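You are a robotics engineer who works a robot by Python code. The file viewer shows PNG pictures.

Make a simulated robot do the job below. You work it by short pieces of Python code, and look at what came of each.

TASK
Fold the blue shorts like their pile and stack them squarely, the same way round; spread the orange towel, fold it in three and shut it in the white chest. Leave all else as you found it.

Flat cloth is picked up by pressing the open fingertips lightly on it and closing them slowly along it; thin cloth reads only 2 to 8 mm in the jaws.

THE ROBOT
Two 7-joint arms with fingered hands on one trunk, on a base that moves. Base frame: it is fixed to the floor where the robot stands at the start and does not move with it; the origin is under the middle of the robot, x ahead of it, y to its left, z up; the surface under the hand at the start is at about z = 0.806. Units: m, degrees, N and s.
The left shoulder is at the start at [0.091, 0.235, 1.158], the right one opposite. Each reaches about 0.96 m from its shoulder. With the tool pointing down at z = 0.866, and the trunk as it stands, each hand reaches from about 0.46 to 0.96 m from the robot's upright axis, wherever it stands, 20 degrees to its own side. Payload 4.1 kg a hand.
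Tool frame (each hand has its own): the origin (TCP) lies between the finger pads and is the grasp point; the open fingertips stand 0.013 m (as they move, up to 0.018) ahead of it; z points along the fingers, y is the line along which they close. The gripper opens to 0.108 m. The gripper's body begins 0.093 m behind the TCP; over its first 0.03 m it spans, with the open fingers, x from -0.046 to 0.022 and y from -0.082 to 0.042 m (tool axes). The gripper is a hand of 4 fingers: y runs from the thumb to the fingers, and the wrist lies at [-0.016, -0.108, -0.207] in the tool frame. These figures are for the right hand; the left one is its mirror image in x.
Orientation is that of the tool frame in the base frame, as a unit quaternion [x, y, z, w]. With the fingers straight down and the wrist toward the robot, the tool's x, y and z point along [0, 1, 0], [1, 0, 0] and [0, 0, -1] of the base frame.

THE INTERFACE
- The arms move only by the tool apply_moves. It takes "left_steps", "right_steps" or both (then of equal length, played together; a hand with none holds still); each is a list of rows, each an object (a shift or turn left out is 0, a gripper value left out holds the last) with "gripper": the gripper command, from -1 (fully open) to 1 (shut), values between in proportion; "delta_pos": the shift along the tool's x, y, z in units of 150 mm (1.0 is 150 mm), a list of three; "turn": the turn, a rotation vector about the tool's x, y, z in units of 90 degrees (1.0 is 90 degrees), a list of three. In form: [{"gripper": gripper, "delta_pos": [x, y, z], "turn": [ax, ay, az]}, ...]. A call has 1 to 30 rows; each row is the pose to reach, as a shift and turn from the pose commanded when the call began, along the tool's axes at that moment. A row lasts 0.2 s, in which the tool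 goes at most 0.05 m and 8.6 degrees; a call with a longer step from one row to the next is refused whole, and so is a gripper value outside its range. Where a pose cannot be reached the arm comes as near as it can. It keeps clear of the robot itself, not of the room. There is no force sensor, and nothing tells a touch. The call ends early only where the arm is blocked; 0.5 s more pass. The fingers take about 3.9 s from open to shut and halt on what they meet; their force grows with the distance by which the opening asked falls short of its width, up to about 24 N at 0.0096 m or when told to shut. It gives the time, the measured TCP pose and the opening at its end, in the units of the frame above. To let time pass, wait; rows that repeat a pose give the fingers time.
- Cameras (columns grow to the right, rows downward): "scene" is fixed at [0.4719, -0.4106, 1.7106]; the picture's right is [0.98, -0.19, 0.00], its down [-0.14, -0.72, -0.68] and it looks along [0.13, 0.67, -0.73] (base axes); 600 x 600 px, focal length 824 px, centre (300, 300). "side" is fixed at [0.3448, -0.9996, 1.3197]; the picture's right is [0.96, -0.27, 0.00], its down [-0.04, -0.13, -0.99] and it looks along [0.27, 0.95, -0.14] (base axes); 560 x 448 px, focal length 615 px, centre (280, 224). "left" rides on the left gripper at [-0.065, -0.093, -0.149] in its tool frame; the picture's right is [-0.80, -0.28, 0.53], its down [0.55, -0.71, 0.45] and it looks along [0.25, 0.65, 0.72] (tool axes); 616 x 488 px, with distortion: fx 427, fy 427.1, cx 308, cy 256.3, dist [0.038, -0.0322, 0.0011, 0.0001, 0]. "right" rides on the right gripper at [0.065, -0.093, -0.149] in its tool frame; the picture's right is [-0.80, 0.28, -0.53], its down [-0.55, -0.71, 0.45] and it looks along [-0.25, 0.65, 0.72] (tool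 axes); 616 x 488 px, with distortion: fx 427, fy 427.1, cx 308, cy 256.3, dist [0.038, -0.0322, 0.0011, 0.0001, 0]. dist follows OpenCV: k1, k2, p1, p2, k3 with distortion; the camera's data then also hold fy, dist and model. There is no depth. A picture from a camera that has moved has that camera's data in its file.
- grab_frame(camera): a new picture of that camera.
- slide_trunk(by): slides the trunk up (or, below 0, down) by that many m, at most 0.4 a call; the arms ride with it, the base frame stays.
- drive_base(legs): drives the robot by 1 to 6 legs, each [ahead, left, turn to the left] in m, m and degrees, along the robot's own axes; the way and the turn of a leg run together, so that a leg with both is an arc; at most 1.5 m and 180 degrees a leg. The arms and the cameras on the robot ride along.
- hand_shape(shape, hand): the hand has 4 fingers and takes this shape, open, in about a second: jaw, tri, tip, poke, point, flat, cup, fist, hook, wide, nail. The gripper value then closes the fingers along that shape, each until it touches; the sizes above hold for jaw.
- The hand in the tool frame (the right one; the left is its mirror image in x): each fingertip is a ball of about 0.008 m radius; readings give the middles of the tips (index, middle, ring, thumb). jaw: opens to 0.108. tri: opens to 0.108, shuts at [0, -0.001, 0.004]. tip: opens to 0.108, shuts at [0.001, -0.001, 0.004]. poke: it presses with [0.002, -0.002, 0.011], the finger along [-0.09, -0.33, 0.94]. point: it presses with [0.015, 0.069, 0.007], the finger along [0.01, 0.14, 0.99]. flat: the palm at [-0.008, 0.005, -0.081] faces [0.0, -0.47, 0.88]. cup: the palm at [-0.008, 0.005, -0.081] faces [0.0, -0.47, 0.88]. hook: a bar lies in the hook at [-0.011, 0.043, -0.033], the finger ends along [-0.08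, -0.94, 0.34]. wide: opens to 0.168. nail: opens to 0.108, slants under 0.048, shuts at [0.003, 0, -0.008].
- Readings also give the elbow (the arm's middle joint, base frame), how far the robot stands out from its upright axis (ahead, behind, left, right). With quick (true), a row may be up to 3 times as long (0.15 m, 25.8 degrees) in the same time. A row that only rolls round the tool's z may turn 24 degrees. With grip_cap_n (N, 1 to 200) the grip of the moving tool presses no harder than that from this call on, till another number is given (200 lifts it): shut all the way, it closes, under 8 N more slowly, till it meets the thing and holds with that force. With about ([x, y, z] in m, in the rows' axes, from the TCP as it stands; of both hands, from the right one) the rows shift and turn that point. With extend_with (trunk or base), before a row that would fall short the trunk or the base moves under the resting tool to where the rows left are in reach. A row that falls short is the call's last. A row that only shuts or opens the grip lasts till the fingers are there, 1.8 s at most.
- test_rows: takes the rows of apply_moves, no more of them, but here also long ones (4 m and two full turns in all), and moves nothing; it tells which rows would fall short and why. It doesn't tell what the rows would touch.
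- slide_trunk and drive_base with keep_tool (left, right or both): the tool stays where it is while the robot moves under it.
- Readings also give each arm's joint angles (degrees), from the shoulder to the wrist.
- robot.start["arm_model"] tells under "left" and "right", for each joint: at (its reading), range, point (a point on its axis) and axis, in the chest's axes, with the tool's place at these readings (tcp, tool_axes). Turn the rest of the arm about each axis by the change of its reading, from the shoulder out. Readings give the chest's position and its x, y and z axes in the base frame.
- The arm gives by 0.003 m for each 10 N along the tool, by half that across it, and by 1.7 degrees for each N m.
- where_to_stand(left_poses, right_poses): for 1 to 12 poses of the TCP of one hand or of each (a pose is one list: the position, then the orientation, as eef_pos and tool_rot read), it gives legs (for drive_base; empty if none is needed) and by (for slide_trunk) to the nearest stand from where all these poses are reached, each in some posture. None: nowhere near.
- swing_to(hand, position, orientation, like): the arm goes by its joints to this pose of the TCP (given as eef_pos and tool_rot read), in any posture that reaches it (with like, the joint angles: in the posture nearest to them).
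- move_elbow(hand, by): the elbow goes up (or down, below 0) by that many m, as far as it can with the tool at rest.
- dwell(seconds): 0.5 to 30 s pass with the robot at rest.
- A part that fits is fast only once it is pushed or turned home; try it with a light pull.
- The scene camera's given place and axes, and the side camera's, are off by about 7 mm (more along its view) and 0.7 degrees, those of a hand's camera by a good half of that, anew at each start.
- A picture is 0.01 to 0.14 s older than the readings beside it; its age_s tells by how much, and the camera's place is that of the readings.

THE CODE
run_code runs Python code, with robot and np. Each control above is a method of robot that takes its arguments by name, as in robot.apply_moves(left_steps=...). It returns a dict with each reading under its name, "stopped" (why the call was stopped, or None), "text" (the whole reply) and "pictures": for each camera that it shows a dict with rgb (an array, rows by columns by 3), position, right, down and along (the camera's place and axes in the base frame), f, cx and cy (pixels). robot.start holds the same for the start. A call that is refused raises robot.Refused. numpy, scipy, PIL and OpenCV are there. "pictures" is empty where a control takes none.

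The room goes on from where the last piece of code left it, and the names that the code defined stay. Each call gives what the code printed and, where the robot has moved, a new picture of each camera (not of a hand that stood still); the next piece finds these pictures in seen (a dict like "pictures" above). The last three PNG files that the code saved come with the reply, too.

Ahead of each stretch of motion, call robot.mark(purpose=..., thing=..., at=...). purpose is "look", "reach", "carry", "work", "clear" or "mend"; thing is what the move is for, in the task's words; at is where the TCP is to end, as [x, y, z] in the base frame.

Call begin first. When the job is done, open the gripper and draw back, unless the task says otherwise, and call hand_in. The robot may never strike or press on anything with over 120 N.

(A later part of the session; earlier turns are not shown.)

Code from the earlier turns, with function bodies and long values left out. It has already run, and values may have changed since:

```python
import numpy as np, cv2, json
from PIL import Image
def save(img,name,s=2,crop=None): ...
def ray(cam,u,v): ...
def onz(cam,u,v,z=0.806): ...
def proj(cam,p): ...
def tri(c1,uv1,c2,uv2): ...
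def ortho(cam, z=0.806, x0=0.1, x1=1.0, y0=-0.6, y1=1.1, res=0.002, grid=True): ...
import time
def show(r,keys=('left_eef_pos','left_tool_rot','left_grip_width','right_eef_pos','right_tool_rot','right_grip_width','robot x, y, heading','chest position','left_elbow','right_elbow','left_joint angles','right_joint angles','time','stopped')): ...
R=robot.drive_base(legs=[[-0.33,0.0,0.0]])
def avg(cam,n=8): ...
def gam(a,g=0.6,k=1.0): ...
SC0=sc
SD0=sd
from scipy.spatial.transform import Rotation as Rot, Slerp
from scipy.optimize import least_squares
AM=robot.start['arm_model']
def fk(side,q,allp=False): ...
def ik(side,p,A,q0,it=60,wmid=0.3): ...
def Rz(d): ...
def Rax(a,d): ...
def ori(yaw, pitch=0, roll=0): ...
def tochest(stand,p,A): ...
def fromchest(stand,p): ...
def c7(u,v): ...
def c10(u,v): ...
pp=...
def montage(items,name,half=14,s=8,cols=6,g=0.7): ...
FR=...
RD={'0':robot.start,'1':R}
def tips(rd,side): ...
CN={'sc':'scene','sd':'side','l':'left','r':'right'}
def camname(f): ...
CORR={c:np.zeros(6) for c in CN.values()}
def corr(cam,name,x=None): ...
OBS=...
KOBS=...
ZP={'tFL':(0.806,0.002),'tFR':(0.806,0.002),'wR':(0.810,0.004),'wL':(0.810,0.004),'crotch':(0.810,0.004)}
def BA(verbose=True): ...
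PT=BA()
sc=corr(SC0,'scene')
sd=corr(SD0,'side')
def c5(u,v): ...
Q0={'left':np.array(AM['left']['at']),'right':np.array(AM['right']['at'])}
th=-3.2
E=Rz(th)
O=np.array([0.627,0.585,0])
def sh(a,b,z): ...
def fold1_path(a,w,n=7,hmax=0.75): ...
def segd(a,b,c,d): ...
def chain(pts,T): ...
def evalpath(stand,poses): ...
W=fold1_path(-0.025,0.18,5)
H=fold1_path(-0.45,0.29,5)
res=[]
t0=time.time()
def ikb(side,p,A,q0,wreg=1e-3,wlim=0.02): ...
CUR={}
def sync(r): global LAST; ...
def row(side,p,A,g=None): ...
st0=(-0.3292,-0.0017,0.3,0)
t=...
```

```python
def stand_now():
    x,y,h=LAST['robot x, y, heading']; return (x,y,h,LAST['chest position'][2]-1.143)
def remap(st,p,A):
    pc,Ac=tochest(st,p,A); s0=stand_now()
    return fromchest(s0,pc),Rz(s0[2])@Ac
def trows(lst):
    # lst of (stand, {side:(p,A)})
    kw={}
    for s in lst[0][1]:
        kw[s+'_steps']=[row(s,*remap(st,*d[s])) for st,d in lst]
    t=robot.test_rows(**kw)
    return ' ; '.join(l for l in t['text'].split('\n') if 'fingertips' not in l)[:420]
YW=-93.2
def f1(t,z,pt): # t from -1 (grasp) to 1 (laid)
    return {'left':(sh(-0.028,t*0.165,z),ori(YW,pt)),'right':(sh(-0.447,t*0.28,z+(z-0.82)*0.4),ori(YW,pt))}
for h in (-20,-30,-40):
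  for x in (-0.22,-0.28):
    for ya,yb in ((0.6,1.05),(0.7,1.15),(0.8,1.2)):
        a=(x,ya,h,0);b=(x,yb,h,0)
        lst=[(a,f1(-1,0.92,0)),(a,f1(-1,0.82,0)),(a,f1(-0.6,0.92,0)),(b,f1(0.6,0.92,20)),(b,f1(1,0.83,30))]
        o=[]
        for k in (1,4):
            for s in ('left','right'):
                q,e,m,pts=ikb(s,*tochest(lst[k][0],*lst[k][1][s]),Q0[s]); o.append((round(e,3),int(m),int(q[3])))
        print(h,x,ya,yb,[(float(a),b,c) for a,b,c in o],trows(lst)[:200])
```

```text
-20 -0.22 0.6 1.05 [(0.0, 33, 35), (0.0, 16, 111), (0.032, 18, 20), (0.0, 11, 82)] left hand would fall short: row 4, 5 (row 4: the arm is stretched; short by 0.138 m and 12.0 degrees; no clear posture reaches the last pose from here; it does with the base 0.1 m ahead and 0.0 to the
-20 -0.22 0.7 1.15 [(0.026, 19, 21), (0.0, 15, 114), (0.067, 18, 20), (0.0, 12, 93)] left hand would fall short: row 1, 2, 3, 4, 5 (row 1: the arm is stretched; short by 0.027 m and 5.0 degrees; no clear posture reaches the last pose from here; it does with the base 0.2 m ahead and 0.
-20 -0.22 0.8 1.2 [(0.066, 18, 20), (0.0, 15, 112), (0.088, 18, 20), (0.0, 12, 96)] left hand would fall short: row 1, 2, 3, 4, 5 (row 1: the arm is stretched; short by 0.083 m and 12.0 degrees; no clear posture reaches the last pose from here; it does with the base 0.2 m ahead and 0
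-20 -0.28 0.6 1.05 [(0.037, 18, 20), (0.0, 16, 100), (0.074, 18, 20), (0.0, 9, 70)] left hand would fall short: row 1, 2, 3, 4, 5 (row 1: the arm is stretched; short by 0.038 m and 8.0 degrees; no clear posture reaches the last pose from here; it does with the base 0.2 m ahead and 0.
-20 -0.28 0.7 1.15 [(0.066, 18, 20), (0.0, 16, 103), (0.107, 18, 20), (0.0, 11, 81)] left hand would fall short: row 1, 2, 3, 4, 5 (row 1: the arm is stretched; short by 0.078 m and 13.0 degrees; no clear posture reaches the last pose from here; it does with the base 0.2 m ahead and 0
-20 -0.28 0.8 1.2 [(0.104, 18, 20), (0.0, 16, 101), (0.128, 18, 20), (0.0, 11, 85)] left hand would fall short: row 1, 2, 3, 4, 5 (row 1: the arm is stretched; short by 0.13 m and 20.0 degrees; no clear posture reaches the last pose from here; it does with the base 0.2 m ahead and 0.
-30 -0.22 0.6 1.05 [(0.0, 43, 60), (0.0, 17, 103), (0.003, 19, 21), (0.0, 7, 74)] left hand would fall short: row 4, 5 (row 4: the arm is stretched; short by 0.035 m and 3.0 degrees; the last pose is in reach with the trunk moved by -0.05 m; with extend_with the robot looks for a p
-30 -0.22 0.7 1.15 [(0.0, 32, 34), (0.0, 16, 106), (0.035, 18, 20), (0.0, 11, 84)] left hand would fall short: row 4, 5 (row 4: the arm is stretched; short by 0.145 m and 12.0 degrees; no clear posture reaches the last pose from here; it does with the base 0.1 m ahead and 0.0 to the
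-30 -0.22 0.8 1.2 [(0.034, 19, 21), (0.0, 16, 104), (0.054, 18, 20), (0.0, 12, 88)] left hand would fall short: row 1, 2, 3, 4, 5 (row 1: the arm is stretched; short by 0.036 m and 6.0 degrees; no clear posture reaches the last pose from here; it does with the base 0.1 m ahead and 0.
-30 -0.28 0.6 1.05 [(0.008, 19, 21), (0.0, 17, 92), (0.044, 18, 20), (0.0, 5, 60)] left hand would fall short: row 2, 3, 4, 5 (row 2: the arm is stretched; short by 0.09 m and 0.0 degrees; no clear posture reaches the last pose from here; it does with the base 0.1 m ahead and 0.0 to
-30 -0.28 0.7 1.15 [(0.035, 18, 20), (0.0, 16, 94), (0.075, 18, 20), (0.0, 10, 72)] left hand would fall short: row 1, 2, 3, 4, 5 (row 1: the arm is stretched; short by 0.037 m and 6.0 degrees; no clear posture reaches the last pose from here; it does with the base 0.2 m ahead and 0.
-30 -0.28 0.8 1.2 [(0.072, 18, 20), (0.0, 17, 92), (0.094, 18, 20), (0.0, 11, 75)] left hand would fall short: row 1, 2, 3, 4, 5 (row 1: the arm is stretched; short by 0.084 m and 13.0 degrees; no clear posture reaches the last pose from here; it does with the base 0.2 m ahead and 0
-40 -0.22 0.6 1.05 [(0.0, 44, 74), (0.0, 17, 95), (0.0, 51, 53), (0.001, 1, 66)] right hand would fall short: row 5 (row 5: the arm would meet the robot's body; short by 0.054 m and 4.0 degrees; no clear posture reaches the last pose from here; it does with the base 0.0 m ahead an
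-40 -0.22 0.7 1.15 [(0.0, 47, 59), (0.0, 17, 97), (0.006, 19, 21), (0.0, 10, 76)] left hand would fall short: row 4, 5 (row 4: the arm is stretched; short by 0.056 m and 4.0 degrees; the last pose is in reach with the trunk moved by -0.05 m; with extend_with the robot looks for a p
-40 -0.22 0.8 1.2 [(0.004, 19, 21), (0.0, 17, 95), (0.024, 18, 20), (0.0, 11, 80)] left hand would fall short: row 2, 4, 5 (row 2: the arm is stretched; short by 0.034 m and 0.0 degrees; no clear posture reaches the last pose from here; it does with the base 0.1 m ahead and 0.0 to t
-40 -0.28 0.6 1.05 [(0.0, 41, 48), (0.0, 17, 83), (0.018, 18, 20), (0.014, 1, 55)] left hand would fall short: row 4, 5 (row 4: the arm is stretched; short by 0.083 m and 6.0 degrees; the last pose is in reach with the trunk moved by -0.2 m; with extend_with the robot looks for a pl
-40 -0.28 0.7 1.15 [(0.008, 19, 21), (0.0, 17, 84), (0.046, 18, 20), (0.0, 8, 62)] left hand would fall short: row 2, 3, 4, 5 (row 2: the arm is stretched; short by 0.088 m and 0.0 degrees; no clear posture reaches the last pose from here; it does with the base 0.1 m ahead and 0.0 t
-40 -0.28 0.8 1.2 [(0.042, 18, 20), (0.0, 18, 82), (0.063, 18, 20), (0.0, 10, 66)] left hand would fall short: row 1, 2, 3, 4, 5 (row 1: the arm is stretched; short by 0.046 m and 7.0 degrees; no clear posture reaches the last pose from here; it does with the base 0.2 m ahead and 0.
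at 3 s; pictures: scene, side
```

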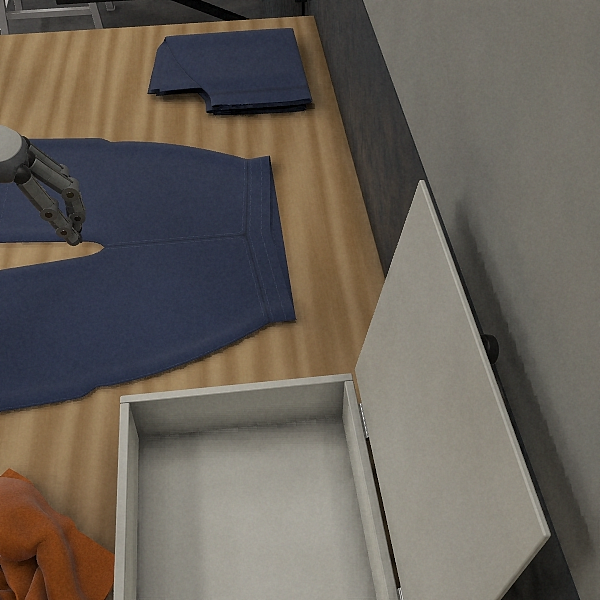

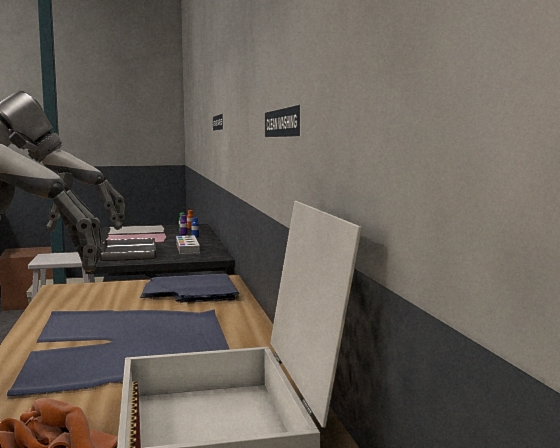

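```python
for h in (-30,-35,-40):
  for x in (-0.16,-0.2):
    for ya,yb in ((0.65,1.05),(0.7,1.1),(0.72,1.16)):
        a=(x,ya,h,0);b=(x,yb,h,0)
        lst=[(a,f1(-1,0.92,0)),(a,f1(-1,0.82,0)),(a,f1(-0.6,0.92,0)),(b,f1(0.6,0.92,20)),(b,f1(1,0.83,30)),(b,f1(1.2,0.88,30))]
        o=[]
        for k in (1,4):
            for s in ('left','right'):
                q,e,m,pts=ikb(s,*tochest(lst[k][0],*lst[k][1][s]),Q0[s]); o.append((round(e,3),int(m),int(q[3])))
        print(h,x,ya,yb,[(float(a),b,c) for a,b,c in o],trows(lst)[:130])
print(onz(sc,100,27,0),onz(sc,5,10,0))
```

```text
-30 -0.16 0.65 1.05 [(0.0, 47, 74), (0.0, 16, 116), (0.0, 52, 62), (0.0, 8, 85)] right hand would fall short: row 6 (row 6: the arm would meet the robot's body; short by 0.062 m and 0.0 degrees; no clear posture
-30 -0.16 0.7 1.1 [(0.0, 49, 66), (0.0, 15, 117), (0.0, 44, 52), (0.0, 12, 91)] every row is in reach
-30 -0.16 0.72 1.16 [(0.0, 49, 61), (0.0, 15, 117), (0.0, 23, 25), (0.0, 13, 96)] left hand would fall short: row 4, 5 (row 4: the arm is stretched; short by 0.047 m and 4.0 degrees; another posture of the arm re
-30 -0.2 0.65 1.05 [(0.0, 46, 60), (0.0, 16, 109), (0.0, 40, 42), (0.0, 7, 78)] right hand would fall short: row 6 (row 6: the arm would meet the robot's body; short by 0.067 m and 0.0 degrees; no clear posture
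-30 -0.2 0.7 1.1 [(0.0, 47, 49), (0.0, 16, 110), (0.004, 19, 21), (0.0, 11, 84)] left hand would fall short: row 4, 5 (row 4: the arm is stretched; short by 0.05 m and 5.0 degrees; another posture of the arm rea
-30 -0.2 0.72 1.16 [(0.0, 40, 42), (0.0, 16, 110), (0.025, 18, 20), (0.0, 12, 89)] left hand would fall short: row 4, 5, 6 (row 4: the arm is stretched; short by 0.116 m and 10.0 degrees; the last pose is in reach
-35 -0.16 0.65 1.05 [(0.0, 48, 80), (0.0, 16, 112), (0.0, 56, 69), (0.0, 4, 82)] right hand would fall short: row 5, 6 (row 5: the arm would meet the robot's body; short by 0.012 m and 1.0 degrees; no clear post
-35 -0.16 0.7 1.1 [(0.0, 49, 73), (0.0, 16, 113), (0.0, 53, 61), (0.0, 10, 88)] right hand would fall short: row 6 (row 6: the arm would meet the robot's body; short by 0.038 m and 0.0 degrees; the last pose is
-35 -0.16 0.72 1.16 [(0.0, 49, 69), (0.0, 16, 113), (0.0, 36, 38), (0.0, 12, 93)] left hand would fall short: row 4 (row 4: the arm is stretched; short by 0.008 m and 1.0 degrees; another posture of the arm reach
-35 -0.2 0.65 1.05 [(0.0, 46, 68), (0.0, 16, 105), (0.0, 52, 54), (0.0, 4, 74)] right hand would fall short: row 5, 6 (row 5: the arm would meet the robot's body; short by 0.017 m and 1.0 degrees; no clear post
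-35 -0.2 0.7 1.1 [(0.0, 47, 59), (0.0, 16, 106), (0.0, 40, 42), (0.0, 9, 80)] left hand would fall short: row 4 (row 4: the arm is stretched; short by 0.007 m and 1.0 degrees; another posture of the arm reach
-35 -0.2 0.72 1.16 [(0.0, 48, 55), (0.0, 16, 105), (0.01, 18, 20), (0.0, 11, 85)] left hand would fall short: row 4, 5, 6 (row 4: the arm is stretched; short by 0.072 m and 6.0 degrees; another posture of the arm
-40 -0.16 0.65 1.05 [(0.0, 49, 85), (0.0, 17, 109), (0.0, 59, 75), (0.0, 1, 79)] right hand would fall short: row 5, 6 (row 5: the arm would meet the robot's body; short by 0.045 m and 3.0 degrees; no clear post
-40 -0.16 0.7 1.1 [(0.0, 50, 79), (0.0, 16, 109), (0.0, 57, 69), (0.0, 6, 84)] right hand would fall short: row 6 (row 6: the arm would meet the robot's body; short by 0.08 m and 0.0 degrees; the last pose is 
-40 -0.16 0.72 1.16 [(0.0, 50, 76), (0.0, 16, 109), (0.0, 51, 57), (0.0, 12, 89)] every row is in reach
-40 -0.2 0.65 1.05 [(0.0, 47, 74), (0.0, 17, 101), (0.0, 56, 62), (0.0, 1, 70)] right hand would fall short: row 5, 6 (row 5: the arm would meet the robot's body; short by 0.05 m and 3.0 degrees; no clear postu
-40 -0.2 0.7 1.1 [(0.0, 48, 67), (0.0, 16, 101), (0.0, 51, 53), (0.0, 6, 76)] right hand would fall short: row 6 (row 6: the arm would meet the robot's body; short by 0.087 m and 0.0 degrees; no clear posture
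-40 -0.2 0.72 1.16 [(0.0, 48, 63), (0.0, 16, 101), (0.0, 31, 33), (0.0, 11, 81)] left hand would fall short: row 4, 5 (row 4: the arm is stretched; short by 0.032 m and 3.0 degrees; another posture of the arm re
[0.2359 2.8453 0.    ] [-0.1594  3.0686  0.    ]
at 3 s; pictures: scene, side
```

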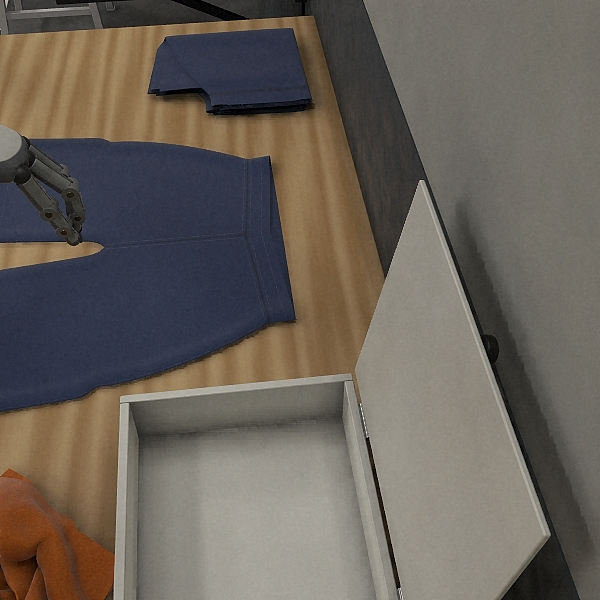

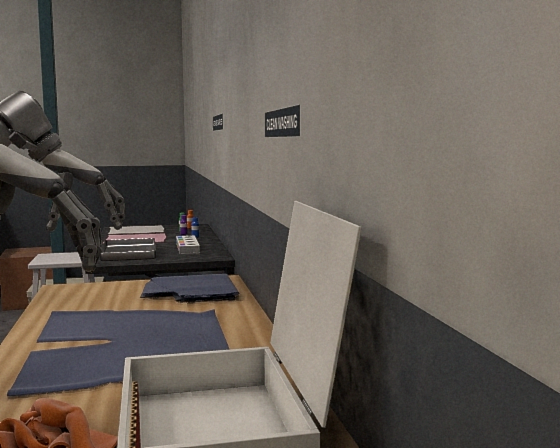

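```python
def leg_to(x,y,h):
    x0,y0,h0=LAST['robot x, y, heading']
    d=Rz(-h0)[:2,:2]@np.array([x-x0,y-y0]); ph=np.radians(h-h0)
    if abs(ph)>1e-4:
        V=np.array([[np.sin(ph),-(1-np.cos(ph))],[1-np.cos(ph),np.sin(ph)]])/ph
        d=np.linalg.solve(V,d)
    return [float(d[0]),float(d[1]),float(h-h0)]
def brief(r):
    for s in ('left','right'):
        A=Rot.from_quat(r[s+'_tool_rot']).as_matrix()
        print(s,r[s+'_eef_pos'],'w',r[s+'_grip_width'],'cmd-meas',(CUR[s][0]-r[s+'_eef_pos']).round(4),'q',r[s+'_joint angles'],'elb',r[s+'_elbow'])
    print('base',r['robot x, y, heading'],'chest z',r['chest position'][2],'t',r['time'],'stopped',r['stopped'])
    ex=[l for l in r['text'].split('\n') if l.split(':')[0] not in robot.start]
    if ex: print(ex)
robot.mark(purpose="reach",thing="blue shorts",at=[0.49,0.55,1.155])
lg=leg_to(-0.17,0.68,-32); print(lg)
R=robot.drive_base(legs=[lg]); sync(R); brief(R)
```

```text
[-0.03348015515387958, 0.7086085362424674, -32.3]
left [0.4984, 0.5584, 1.1554] w 0.1075 cmd-meas [0. 0. 0.] q [72.6, 63.4, -35.6, 119.4, 70.3, -101.6, 62.8] elb [0.414, 0.922, 1.18]
right [0.2053, 0.1797, 1.1753] w 0.1077 cmd-meas [0. 0. 0.] q [79.7, 68.4, -34.9, 103.5, -104.0, 100.1, -132.7] elb [-0.146, 0.071, 1.226]
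base [-0.1661, 0.6893, -32.4] chest z 1.1431 t 7.2 stopped None
at 7 s; pictures: scene, right, left, side
```

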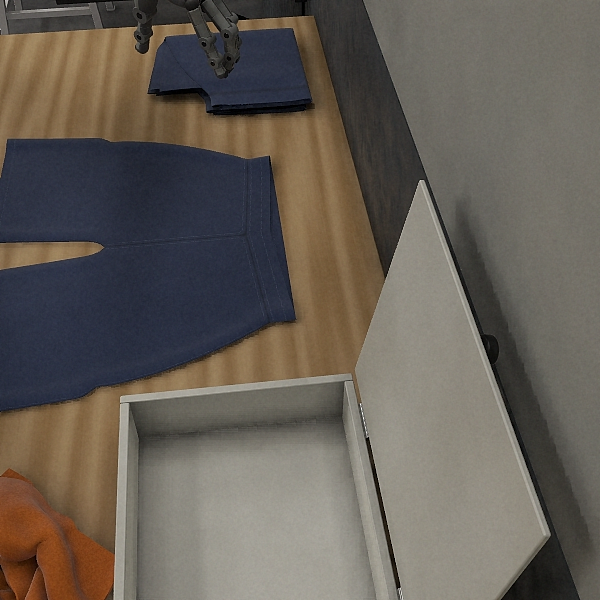

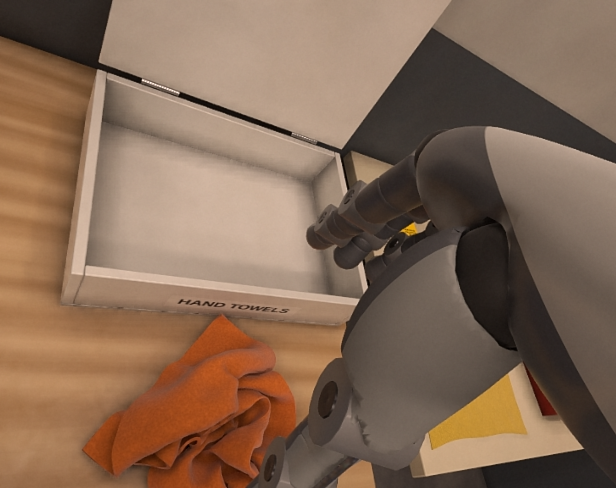

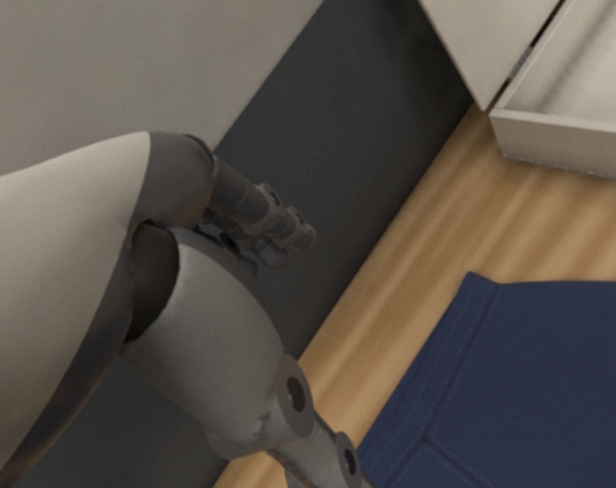

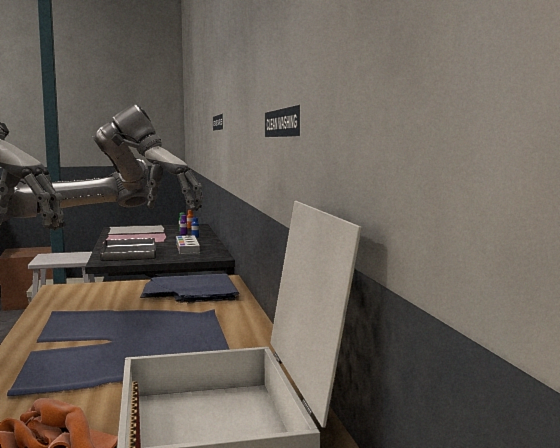

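```python
def keep(k):
    for pre,c in CN.items():
        if c in seen: FR[pre+str(k)]=seen[c]
    RD[str(k)]=LAST
keep(2)
def C(f): return corr(FR[f],camname(f))
it=[]
for f,ns in (('r2',['cNL','cFL','cFR','lidBL']),('l2',['cFL','lidBL','wR'])):
    for n in ns: it.append((f+' '+n,FR[f]['rgb'],proj(C(f),PT[n])[0][0]))
for f,side,ii in (('sc2','left',(0,3)),('sd2','left',(0,3)),('sd2','right',(1,))):
    for i in ii: it.append((f+side[0]+str(i),FR[f]['rgb'],proj(C(f),tips(RD['2'],side)[i])[0][0]))
montage(it,'m1.png',g=0.6)
save(gam(FR['r2']['rgb'],0.75),'towel.png',5,(70,300,320,488))
Image.fromarray(gam(ortho(C('r2'),0.81,-0.05,0.7,-0.25,0.45,0.0007),0.75)).save('o_r.png')
```

```text
at 7 s; pictures: m1.png, towel.png, o_r.png
```

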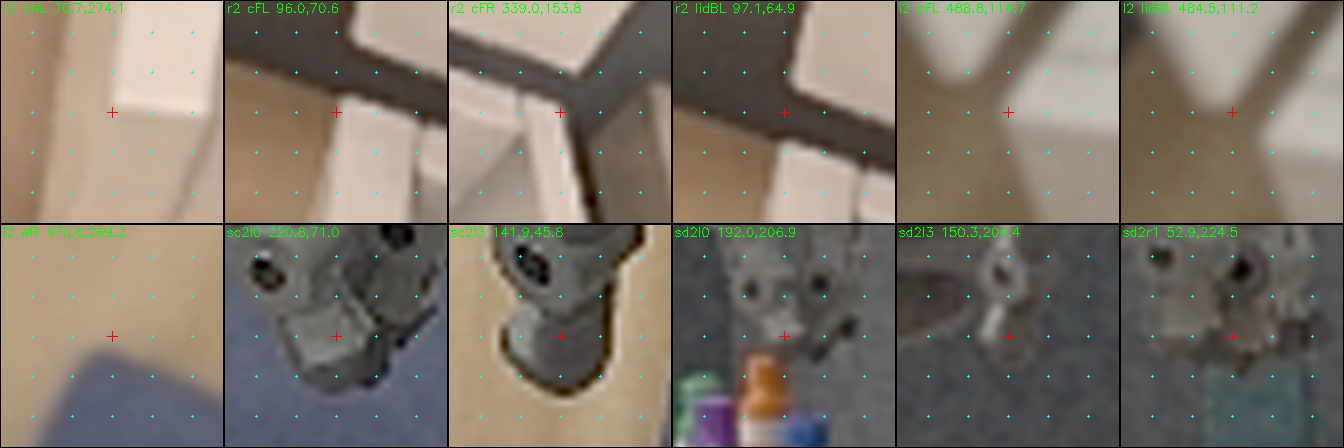

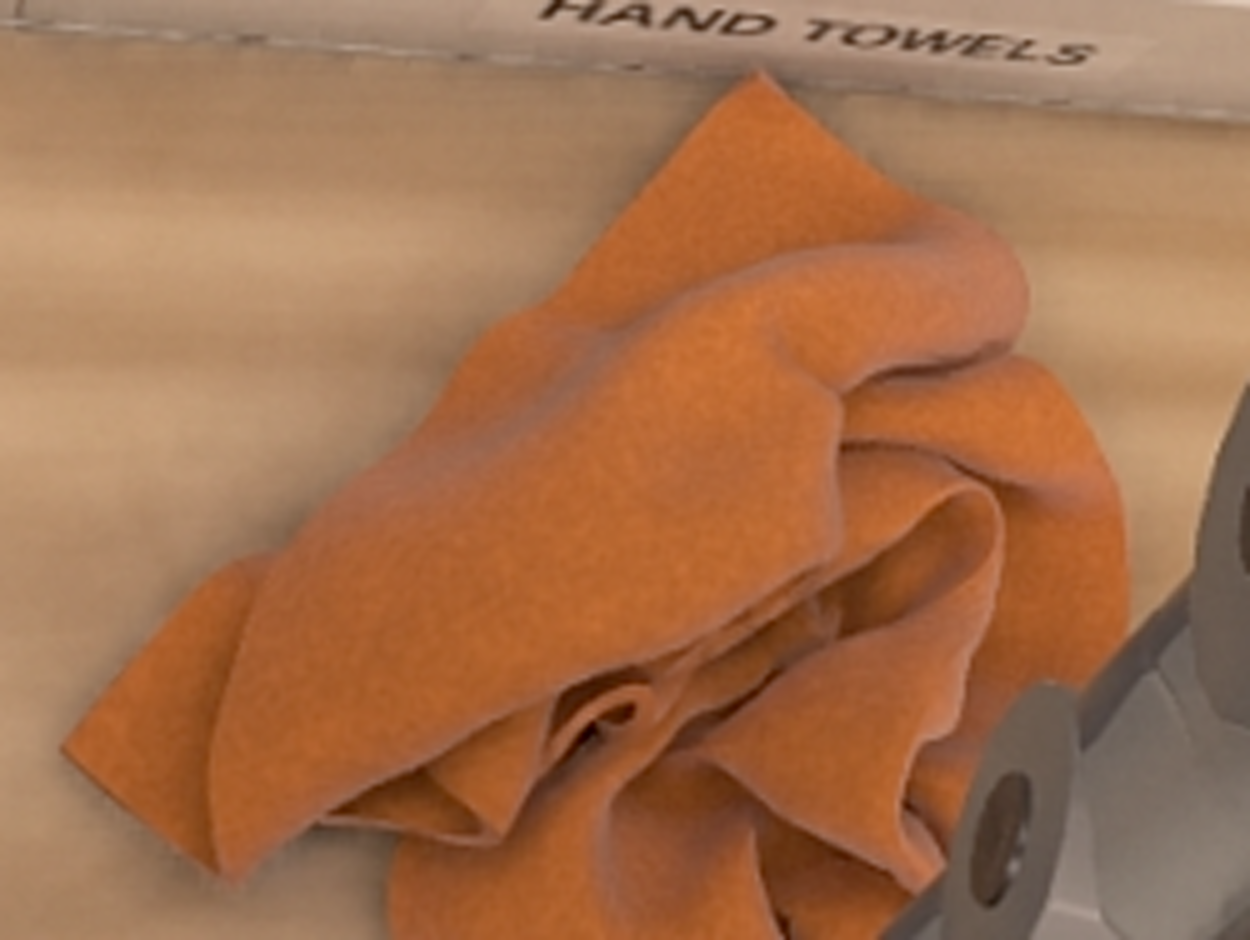

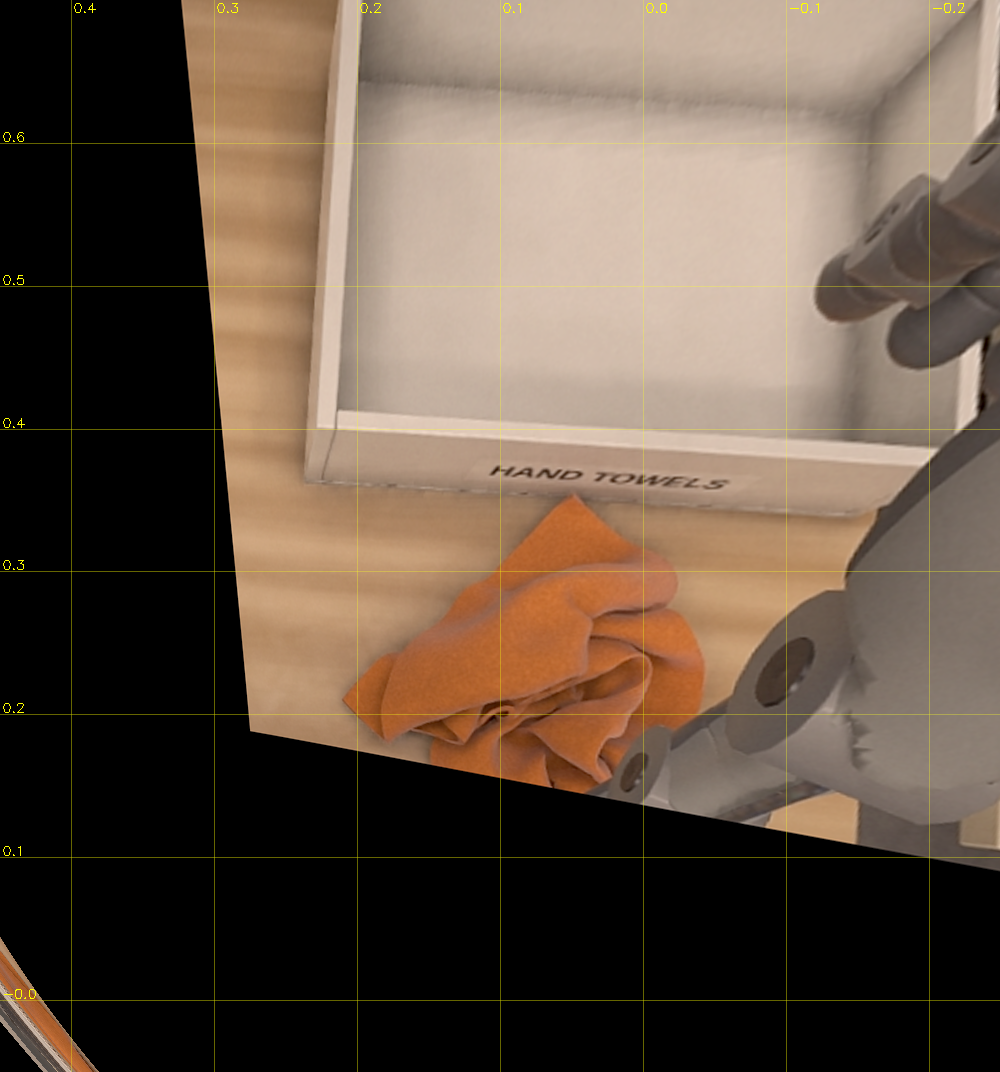

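```python
OBS+=[('r2','cNL',(70.9,273.7),.8),('r2','cFL',(96.6,68.4),.8),('r2','cFR',(339.4,152.5),1),('l2','cFL',(488,115.5),1),('l2','wR',(470,270.7),1)]
KOBS+=[('sc2',tips(RD['2'],'left')[0],(220.7,71.2),.8),('sc2',tips(RD['2'],'left')[3],(141.9,46),.8),('sd2',tips(RD['2'],'left')[3],(149.8,204.4),1)]
PT=BA(False); print({k:PT[k] for k in ('wR','wL','crotch','tFL','tFR')})
from scipy.interpolate import CubicSpline, PchipInterpolator
WMAX=0.108
WID={'left':0.108,'right':0.108}
def g_of(w): return float(np.clip(1-2*w/WMAX,-1,1))
def plan(way,v=0.04,om=7.0,gr=0.0055,n=None,ease=True,smooth=True):
    # way: {side:[(p,A,w),...]} same count for both; None keeps the last value
    K=len(next(iter(way.values()))); full={}
    for s,l in way.items():
        ps=[CUR[s][0]];As=[CUR[s][1]];ws=[WID[s]]
        for p,A,w in l:
            ps.append(ps[-1] if p is None else np.array(p,float));As.append(As[-1] if A is None else A);ws.append(ws[-1] if w is None else w)
        full[s]=(np.array(ps),Rot.from_matrix(np.array(As)),np.array(ws))
    dt=np.full(K,1e-3)
    for s,(ps,As,ws) in full.items():
        dt=np.maximum(dt,np.linalg.norm(np.diff(ps,axis=0),axis=1)/v)
        dt=np.maximum(dt,np.degrees((As[1:]*As[:-1].inv()).magnitude())/om)
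        dt=np.maximum(dt,np.abs(np.diff(ws))/gr)
    T=np.r_[0,np.cumsum(dt)]
    N=n or int(np.ceil(T[-1]+(1.2 if ease else 0)))
    while True:
        u=np.arange(1,N+1)/N
        if ease and N>=4:
            w_=np.ones(N); w_[0]=0.5; w_[-1]=0.35; w_[-2]=0.75; u=np.cumsum(w_)/w_.sum()
        t=np.minimum(u*T[-1],T[-1]); out={}; ok=True
        for s,(ps,As,ws) in full.items():
            if smooth and K>1: P_=PchipInterpolator(T,ps)(t)
            else: P_=np.stack([np.interp(t,T,ps[:,i]) for i in range(3)],1)
            A_=Slerp(T,As)(t); W_=np.interp(t,T,ws)
            st=np.linalg.norm(np.diff(np.vstack([ps[0],P_]),axis=0),axis=1).max()
            AA=Rot.concatenate([As[0],A_]); tr=np.degrees((AA[1:]*AA[:-1].inv()).magnitude()).max()
            if st>0.049 or tr>8.4: ok=False
            out[s]=list(zip(P_,A_.as_matrix(),W_))
        if ok: return out
        N+=1
def tplan(pl):
    N=len(next(iter(pl.values()))); idx=sorted(set(np.linspace(0,N-1,min(N,30)).round().astype(int)))
    t=robot.test_rows(**{s+'_steps':[row(s,pl[s][i][0],pl[s][i][1]) for i in idx] for s in pl})
    return ' ; '.join(l for l in t['text'].split('\n') if 'fingertips' not in l)[:600]
def run(pl,test=True,quiet=False,**kw):
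    global LAST
    if test:
        t=tplan(pl)
        if 'every row is in reach' not in t: print('NOT RUN:',t); return None
    N=len(next(iter(pl.values()))); k=int(np.ceil(N/30)); b=np.linspace(0,N,k+1).round().astype(int)
    for i0,i1 in zip(b[:-1],b[1:]):
        r=robot.apply_moves(**{s+'_steps':[row(s,p,A,g_of(w)) for p,A,w in pl[s][i0:i1]] for s in pl},**kw)
        LAST=r
        for s in pl:
            p,A,w=pl[s][i1-1]; CUR[s]=[p.copy(),A.copy()]; WID[s]=w
        if r['stopped']:
            print('STOPPED',r['stopped']); brief(r); sync(r); return r
    if not quiet: print('rows',N); brief(r)
    return r
def go(way,test=True,quiet=False,kw={},**k): return run(plan(way,**k),test,quiet,**kw)
def ptips(r=None,sides=('left','right')):
    r=r or LAST
    for s in sides: print(s,'tool',r[s+'_fingertips'],'z',tips(r,s)[:,2].round(4))
AY=ori(YW)
pL=sh(-0.025,-0.190,0.855); pR=sh(-0.452,-0.302,0.855)
robot.mark(purpose="reach",thing="blue shorts",at=list(map(float,pL)))
R=go({'left':[(pL+[-0.01,0.02,0.08],ori(YW+8),0.045),(pL,AY,0.04)],'right':[(pR+[0.005,-0.005,0.08],ori(YW+8),0.045),(pR,AY,0.04)]})
ptips()
```

```text
{'wR': array([0.6158, 0.3906, 0.805 ]), 'wL': array([0.6398, 0.7794, 0.8138]), 'crotch': array([0.341 , 0.5996, 0.8064]), 'tFL': array([0.8203, 1.2798, 0.8052]), 'tFR': array([ 0.7257, -0.1973,  0.8046])}
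rows 15
left [0.5904, 0.3962, 0.8555] w 0.0406 cmd-meas [ 0.001   0.0005 -0.0005] q [62.8, 35.5, -44.3, 67.9, 81.3, -66.5, -27.6] elb [0.4, 0.778, 1.041]
right [0.158, 0.3082, 0.8552] w 0.0402 cmd-meas [ 0.0008  0.0005 -0.0002] q [92.3, 42.1, -97.3, 118.2, -107.9, 100.4, -23.6] elb [0.028, 0.148, 1.214]
base [-0.1662, 0.6892, -32.4] chest z 1.1426 t 11.2 stopped None
["left joints allow a turn about the tool's z of: [30.0, -150.0]", "right joints allow a turn about the tool's z of: [230.0, -180.0]"]
left tool [[-0.0091, 0.0271, 0.0042], [0.0101, 0.027, 0.0037], [0.0266, 0.0295, -0.0004], [0.0023, -0.0289, 0.0028]] z [0.8513 0.8517 0.8558 0.8528]
right tool [[0.0085, 0.0274, 0.0048], [-0.0104, 0.0285, 0.0039], [-0.0266, 0.0284, -0.0001], [-0.0017, -0.0281, 0.0031]] z [0.8506 0.8514 0.8554 0.8519]
at 11 s; pictures: scene, right, left, side
```

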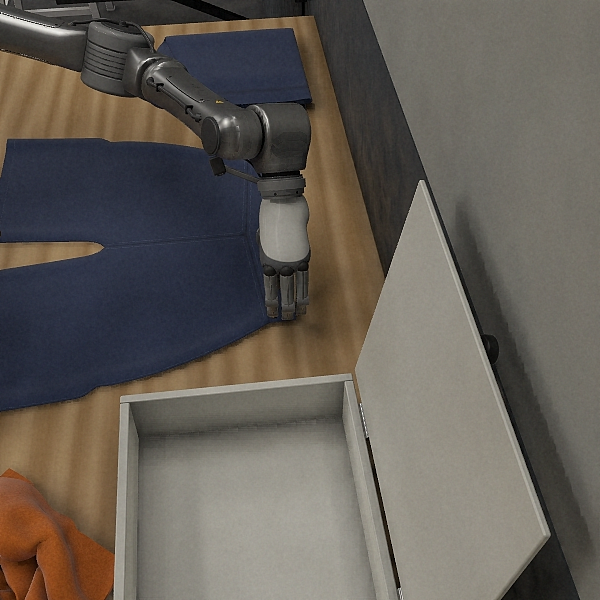

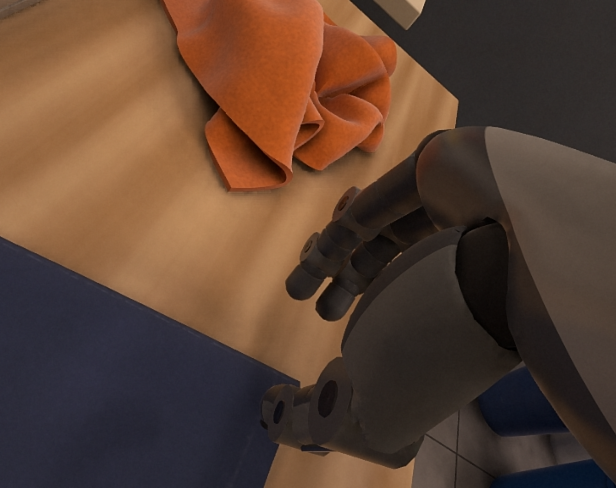

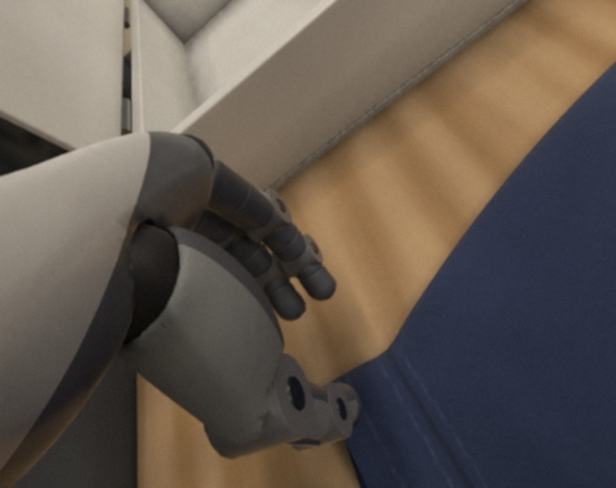

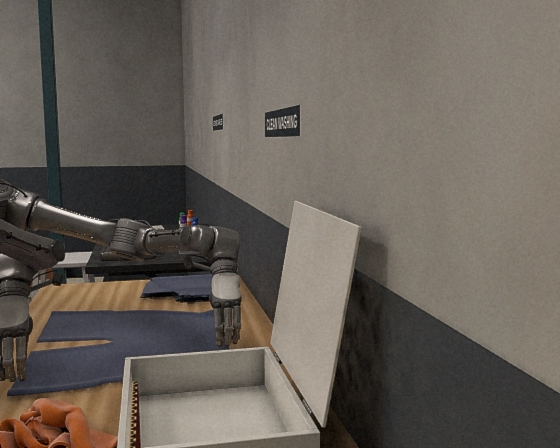

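```python
keep(3)
def tosh(p): return E.T@(np.array(p)-O)
print('hem corner',onz(C('r3'),299,380,0.808),tosh(onz(C('r3'),299,380,0.808)))
for uv in [(200,332),(100,285),(270,475)]: print(tosh(onz(C('r3'),*uv,0.809)))
for uv in [(340,377),(387,350),(360,480),(470,225)]: print('L',tosh(onz(C('l3'),*uv,0.808)))
ims=[]
for f,s in (('r3','right'),('l3','left')):
    im=gam(FR[f]['rgb'],0.6).copy(); t=tips(LAST,s).copy(); t[:,2]=0.806
    for uv in proj(C(f),t)[0]: cv2.circle(im,tuple(np.round(uv).astype(int)),3,(0,255,0),1)
    ims.append(im)
save(np.hstack(ims),'a.png',1.2)
print('table near right corner',onz(C('r3'),458,100,0.805))
```

```text
hem corner [0.1317 0.3025 0.808 ] [-0.4787 -0.3098  0.808 ]
[-0.4208 -0.3042  0.809 ]
[-0.3717 -0.2995  0.809 ]
[-0.4793 -0.2623  0.809 ]
L [-0.0119 -0.1935  0.808 ]
L [-0.0408 -0.1932  0.808 ]
L [-0.0037 -0.146   0.808 ]
L [-0.1093 -0.2299  0.808 ]
table near right corner [ 0.0199 -0.1333  0.805 ]
at 11 s; pictures: a.png
```

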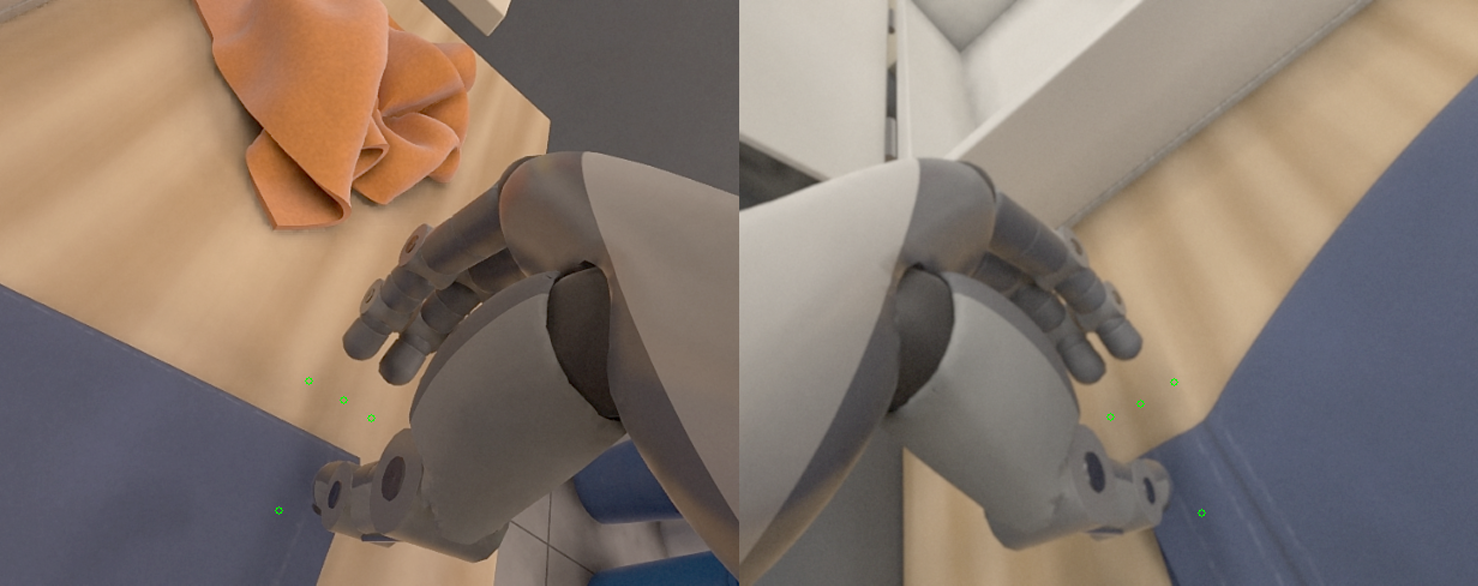

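```python
for uv in [(520,420),(560,470),(480,400),(490,480)]: print(onz(C('r3'),*uv,0.0),onz(C('r3'),*uv,0.3))
pL=sh(-0.026,-0.1865,0.8155); pR=sh(-0.452,-0.299,0.8155)
robot.mark(purpose="reach",thing="blue shorts",at=list(map(float,pL)))
R=go({'left':[(pL,AY,None)],'right':[(pR,AY,None)]},v=0.012)
ptips()
```

```text
[-1.1822 -0.3704  0.    ] [-0.7603 -0.1401  0.3   ]
[-1.3886 -0.2673  0.    ] [-0.9048 -0.0679  0.3   ]
[-0.9704 -0.3546  0.    ] [-0.612 -0.129  0.3  ]
[-1.0071 -0.1012  0.    ] [-0.6377  0.0483  0.3   ]
rows 5
left [0.5898, 0.3995, 0.8161] w 0.0406 cmd-meas [ 0.0008  0.0007 -0.0006] q [60.3, 34.1, -44.7, 65.9, 80.3, -63.9, -30.1] elb [0.3929, 0.777, 1.022]
right [0.1581, 0.3113, 0.8157] w 0.0402 cmd-meas [ 0.0009  0.0004 -0.0002] q [88.7, 39.3, -99.4, 116.1, -111.8, 99.1, -21.9] elb [0.038, 0.152, 1.185]
base [-0.1662, 0.6892, -32.4] chest z 1.1426 t 12.6 stopped None
["left joints allow a turn about the tool's z of: [20.0, -150.0]", "right joints allow a turn about the tool's z of: [230.0, -190.0]"]
left tool [[-0.0091, 0.0271, 0.0042], [0.0101, 0.027, 0.0037], [0.0266, 0.0295, -0.0004], [0.0023, -0.0289, 0.0028]] z [0.8119 0.8123 0.8164 0.8134]
right tool [[0.0085, 0.0274, 0.0048], [-0.0104, 0.0285, 0.0039], [-0.0266, 0.0284, -0.0001], [-0.0017, -0.0281, 0.0031]] z [0.8111 0.8119 0.8159 0.8124]
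at 13 s; pictures: scene, right, left, side
```

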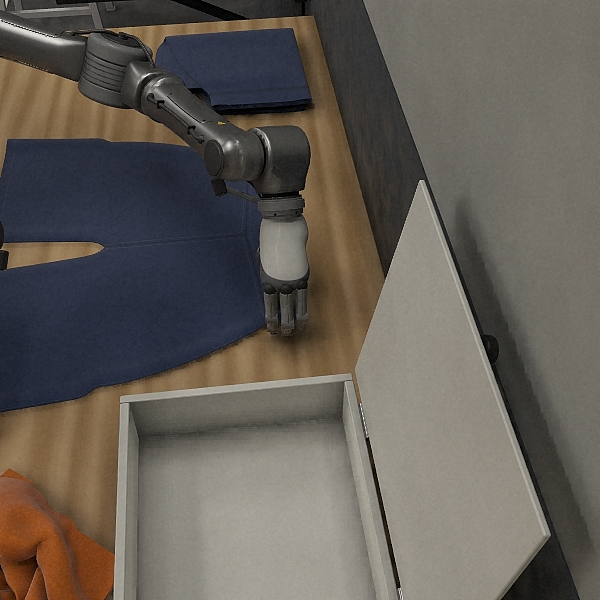

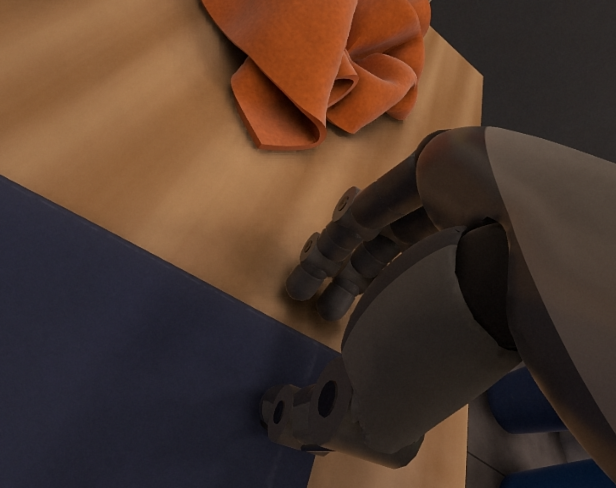

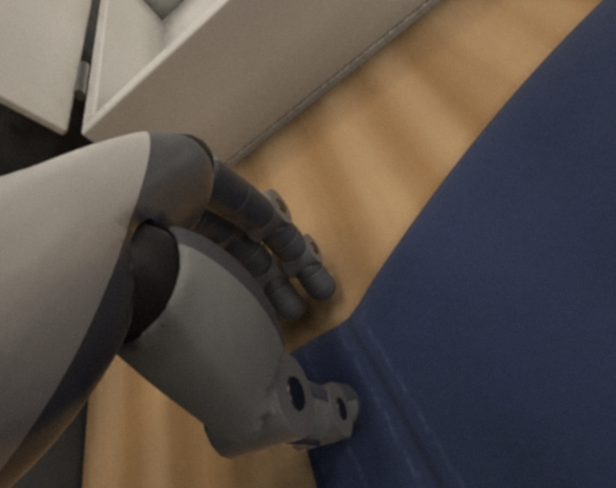

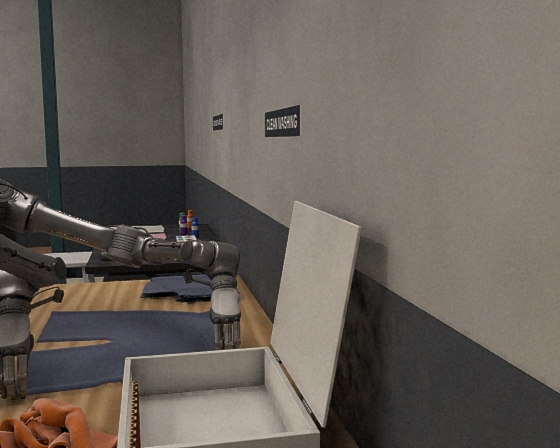

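```python
keep(4)
print('hem edge by z')
for z in (0.80,0.804,0.808):
    print(z,tosh(onz(C('r3'),200,332,z))[:2],tosh(onz(C('r4'),200,279,z))[:2],tosh(onz(C('l3'),387,350,z))[:2],tosh(onz(C('l4'),349,320,z))[:2])
print('towel corner',tri(C('r3'),(229,190),C('r2'),(82.5,449.5)),tri(C('r4'),(259,148),C('r2'),(82.5,449.5)))
print('waistband notch',tri(C('l4'),(349,320),C('l2'),(499,283)),tri(C('l3'),(387,350),C('l2'),(499,283)))
pL[2]=0.8125;pR[2]=0.8125
R=go({'left':[(pL,AY,None)],'right':[(pR,AY,None)]},v=0.003,ease=False)
ptips()
```

```text
hem edge by z
0.8 [-0.4222 -0.3087] [-0.4051 -0.3071] [-0.0388 -0.1971] [-0.0388 -0.1966]
0.804 [-0.4215 -0.3067] [-0.4048 -0.3046] [-0.0398 -0.1952] [-0.0401 -0.1941]
0.808 [-0.4209 -0.3047] [-0.4044 -0.3021] [-0.0408 -0.1932] [-0.0413 -0.1916]
towel corner (array([0.2104, 0.2085, 0.8023]), np.float64(0.00030395631384274436)) (array([0.2103, 0.2084, 0.8015]), np.float64(0.000536725981081403))
waistband notch (array([0.5765, 0.3938, 0.8051]), np.float64(0.0011657097379157864)) (array([0.5753, 0.3951, 0.8094]), np.float64(0.00023248737153246714))
rows 2
left [0.5896, 0.4003, 0.8141] w 0.0406 cmd-meas [ 0.001  -0.0001 -0.0016] q [60.2, 34.0, -44.8, 65.8, 80.2, -63.8, -30.3] elb [0.393, 0.777, 1.021]
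right [0.1581, 0.3113, 0.8142] w 0.0404 cmd-meas [ 0.0009  0.0004 -0.0017] q [88.5, 39.3, -99.4, 115.9, -111.9, 98.8, -21.9] elb [0.038, 0.152, 1.184]
base [-0.1662, 0.6892, -32.4] chest z 1.1428 t 13.5 stopped None
["left joints allow a turn about the tool's z of: [20.0, -150.0]", "right joints allow a turn about the tool's z of: [230.0, -190.0]"]
left tool [[-0.0091, 0.0271, 0.0042], [0.0101, 0.027, 0.0037], [0.0266, 0.0295, -0.0004], [0.002, -0.0278, 0.0029]] z [0.8099 0.8103 0.8144 0.8112]
right tool [[0.0085, 0.0274, 0.0048], [-0.0104, 0.0285, 0.0039], [-0.0266, 0.0284, -0.0001], [-0.0022, -0.0292, 0.0033]] z [0.8095 0.8103 0.8143 0.8108]
at 13 s; pictures: scene, side
```

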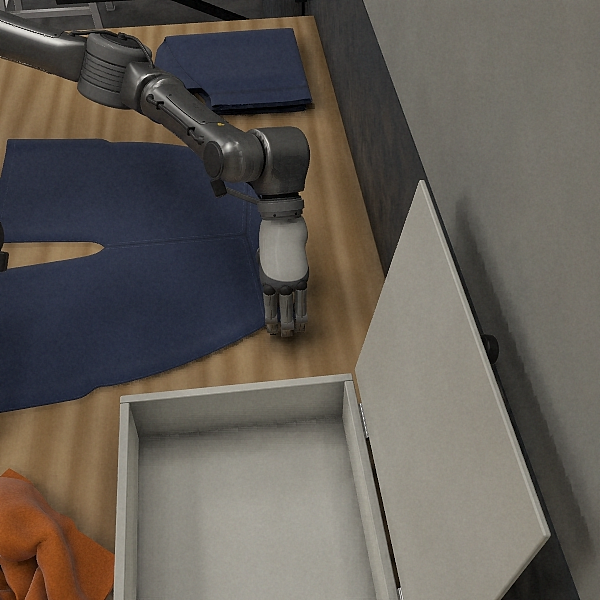

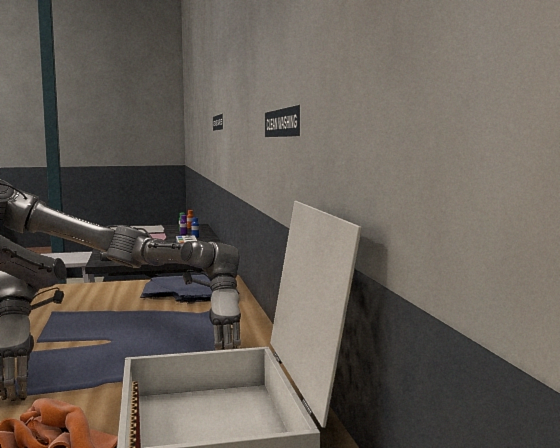

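```python
robot.mark(purpose="work",thing="blue shorts",at=list(map(float,sh(-0.026,-0.168,0.8115))))
pL=sh(-0.026,-0.1865+0.018,0.8115); pR=sh(-0.452,-0.299+0.018,0.8115)
R=go({'left':[(pL,AY,0.0)],'right':[(pR,AY,0.0)]},gr=0.004,ease=False)
ptips()
```

```text
rows 10
left [0.5904, 0.4178, 0.8154] w 0.0 cmd-meas [ 0.0012  0.0004 -0.0039] q [58.5, 36.3, -44.0, 69.0, 80.4, -64.1, -29.9] elb [0.394, 0.796, 1.018]
right [0.1589, 0.3288, 0.8135] w 0.0057 cmd-meas [ 0.0011  0.0009 -0.002 ] q [88.4, 36.6, -98.8, 115.7, -111.0, 100.1, -19.8] elb [0.05, 0.163, 1.178]
base [-0.1662, 0.6892, -32.5] chest z 1.1428 t 16.0 stopped None
["left joints allow a turn about the tool's z of: [30.0, -150.0]", "right joints allow a turn about the tool's z of: [230.0, -200.0]"]
left tool [[-0.0089, 0.005, 0.0052], [0.0102, 0.0043, 0.005], [0.027, 0.003, 0.0001], [-0.0009, -0.0048, 0.0048]] z [0.8102 0.8104 0.8153 0.8106]
right tool [[0.0077, 0.0118, 0.0036], [-0.0106, 0.0049, 0.0007], [-0.0281, 0.0071, 0.0008], [0.0038, 0.0051, -0.003]] z [0.81   0.8128 0.8126 0.8165]
at 16 s; pictures: scene, right, left, side
```

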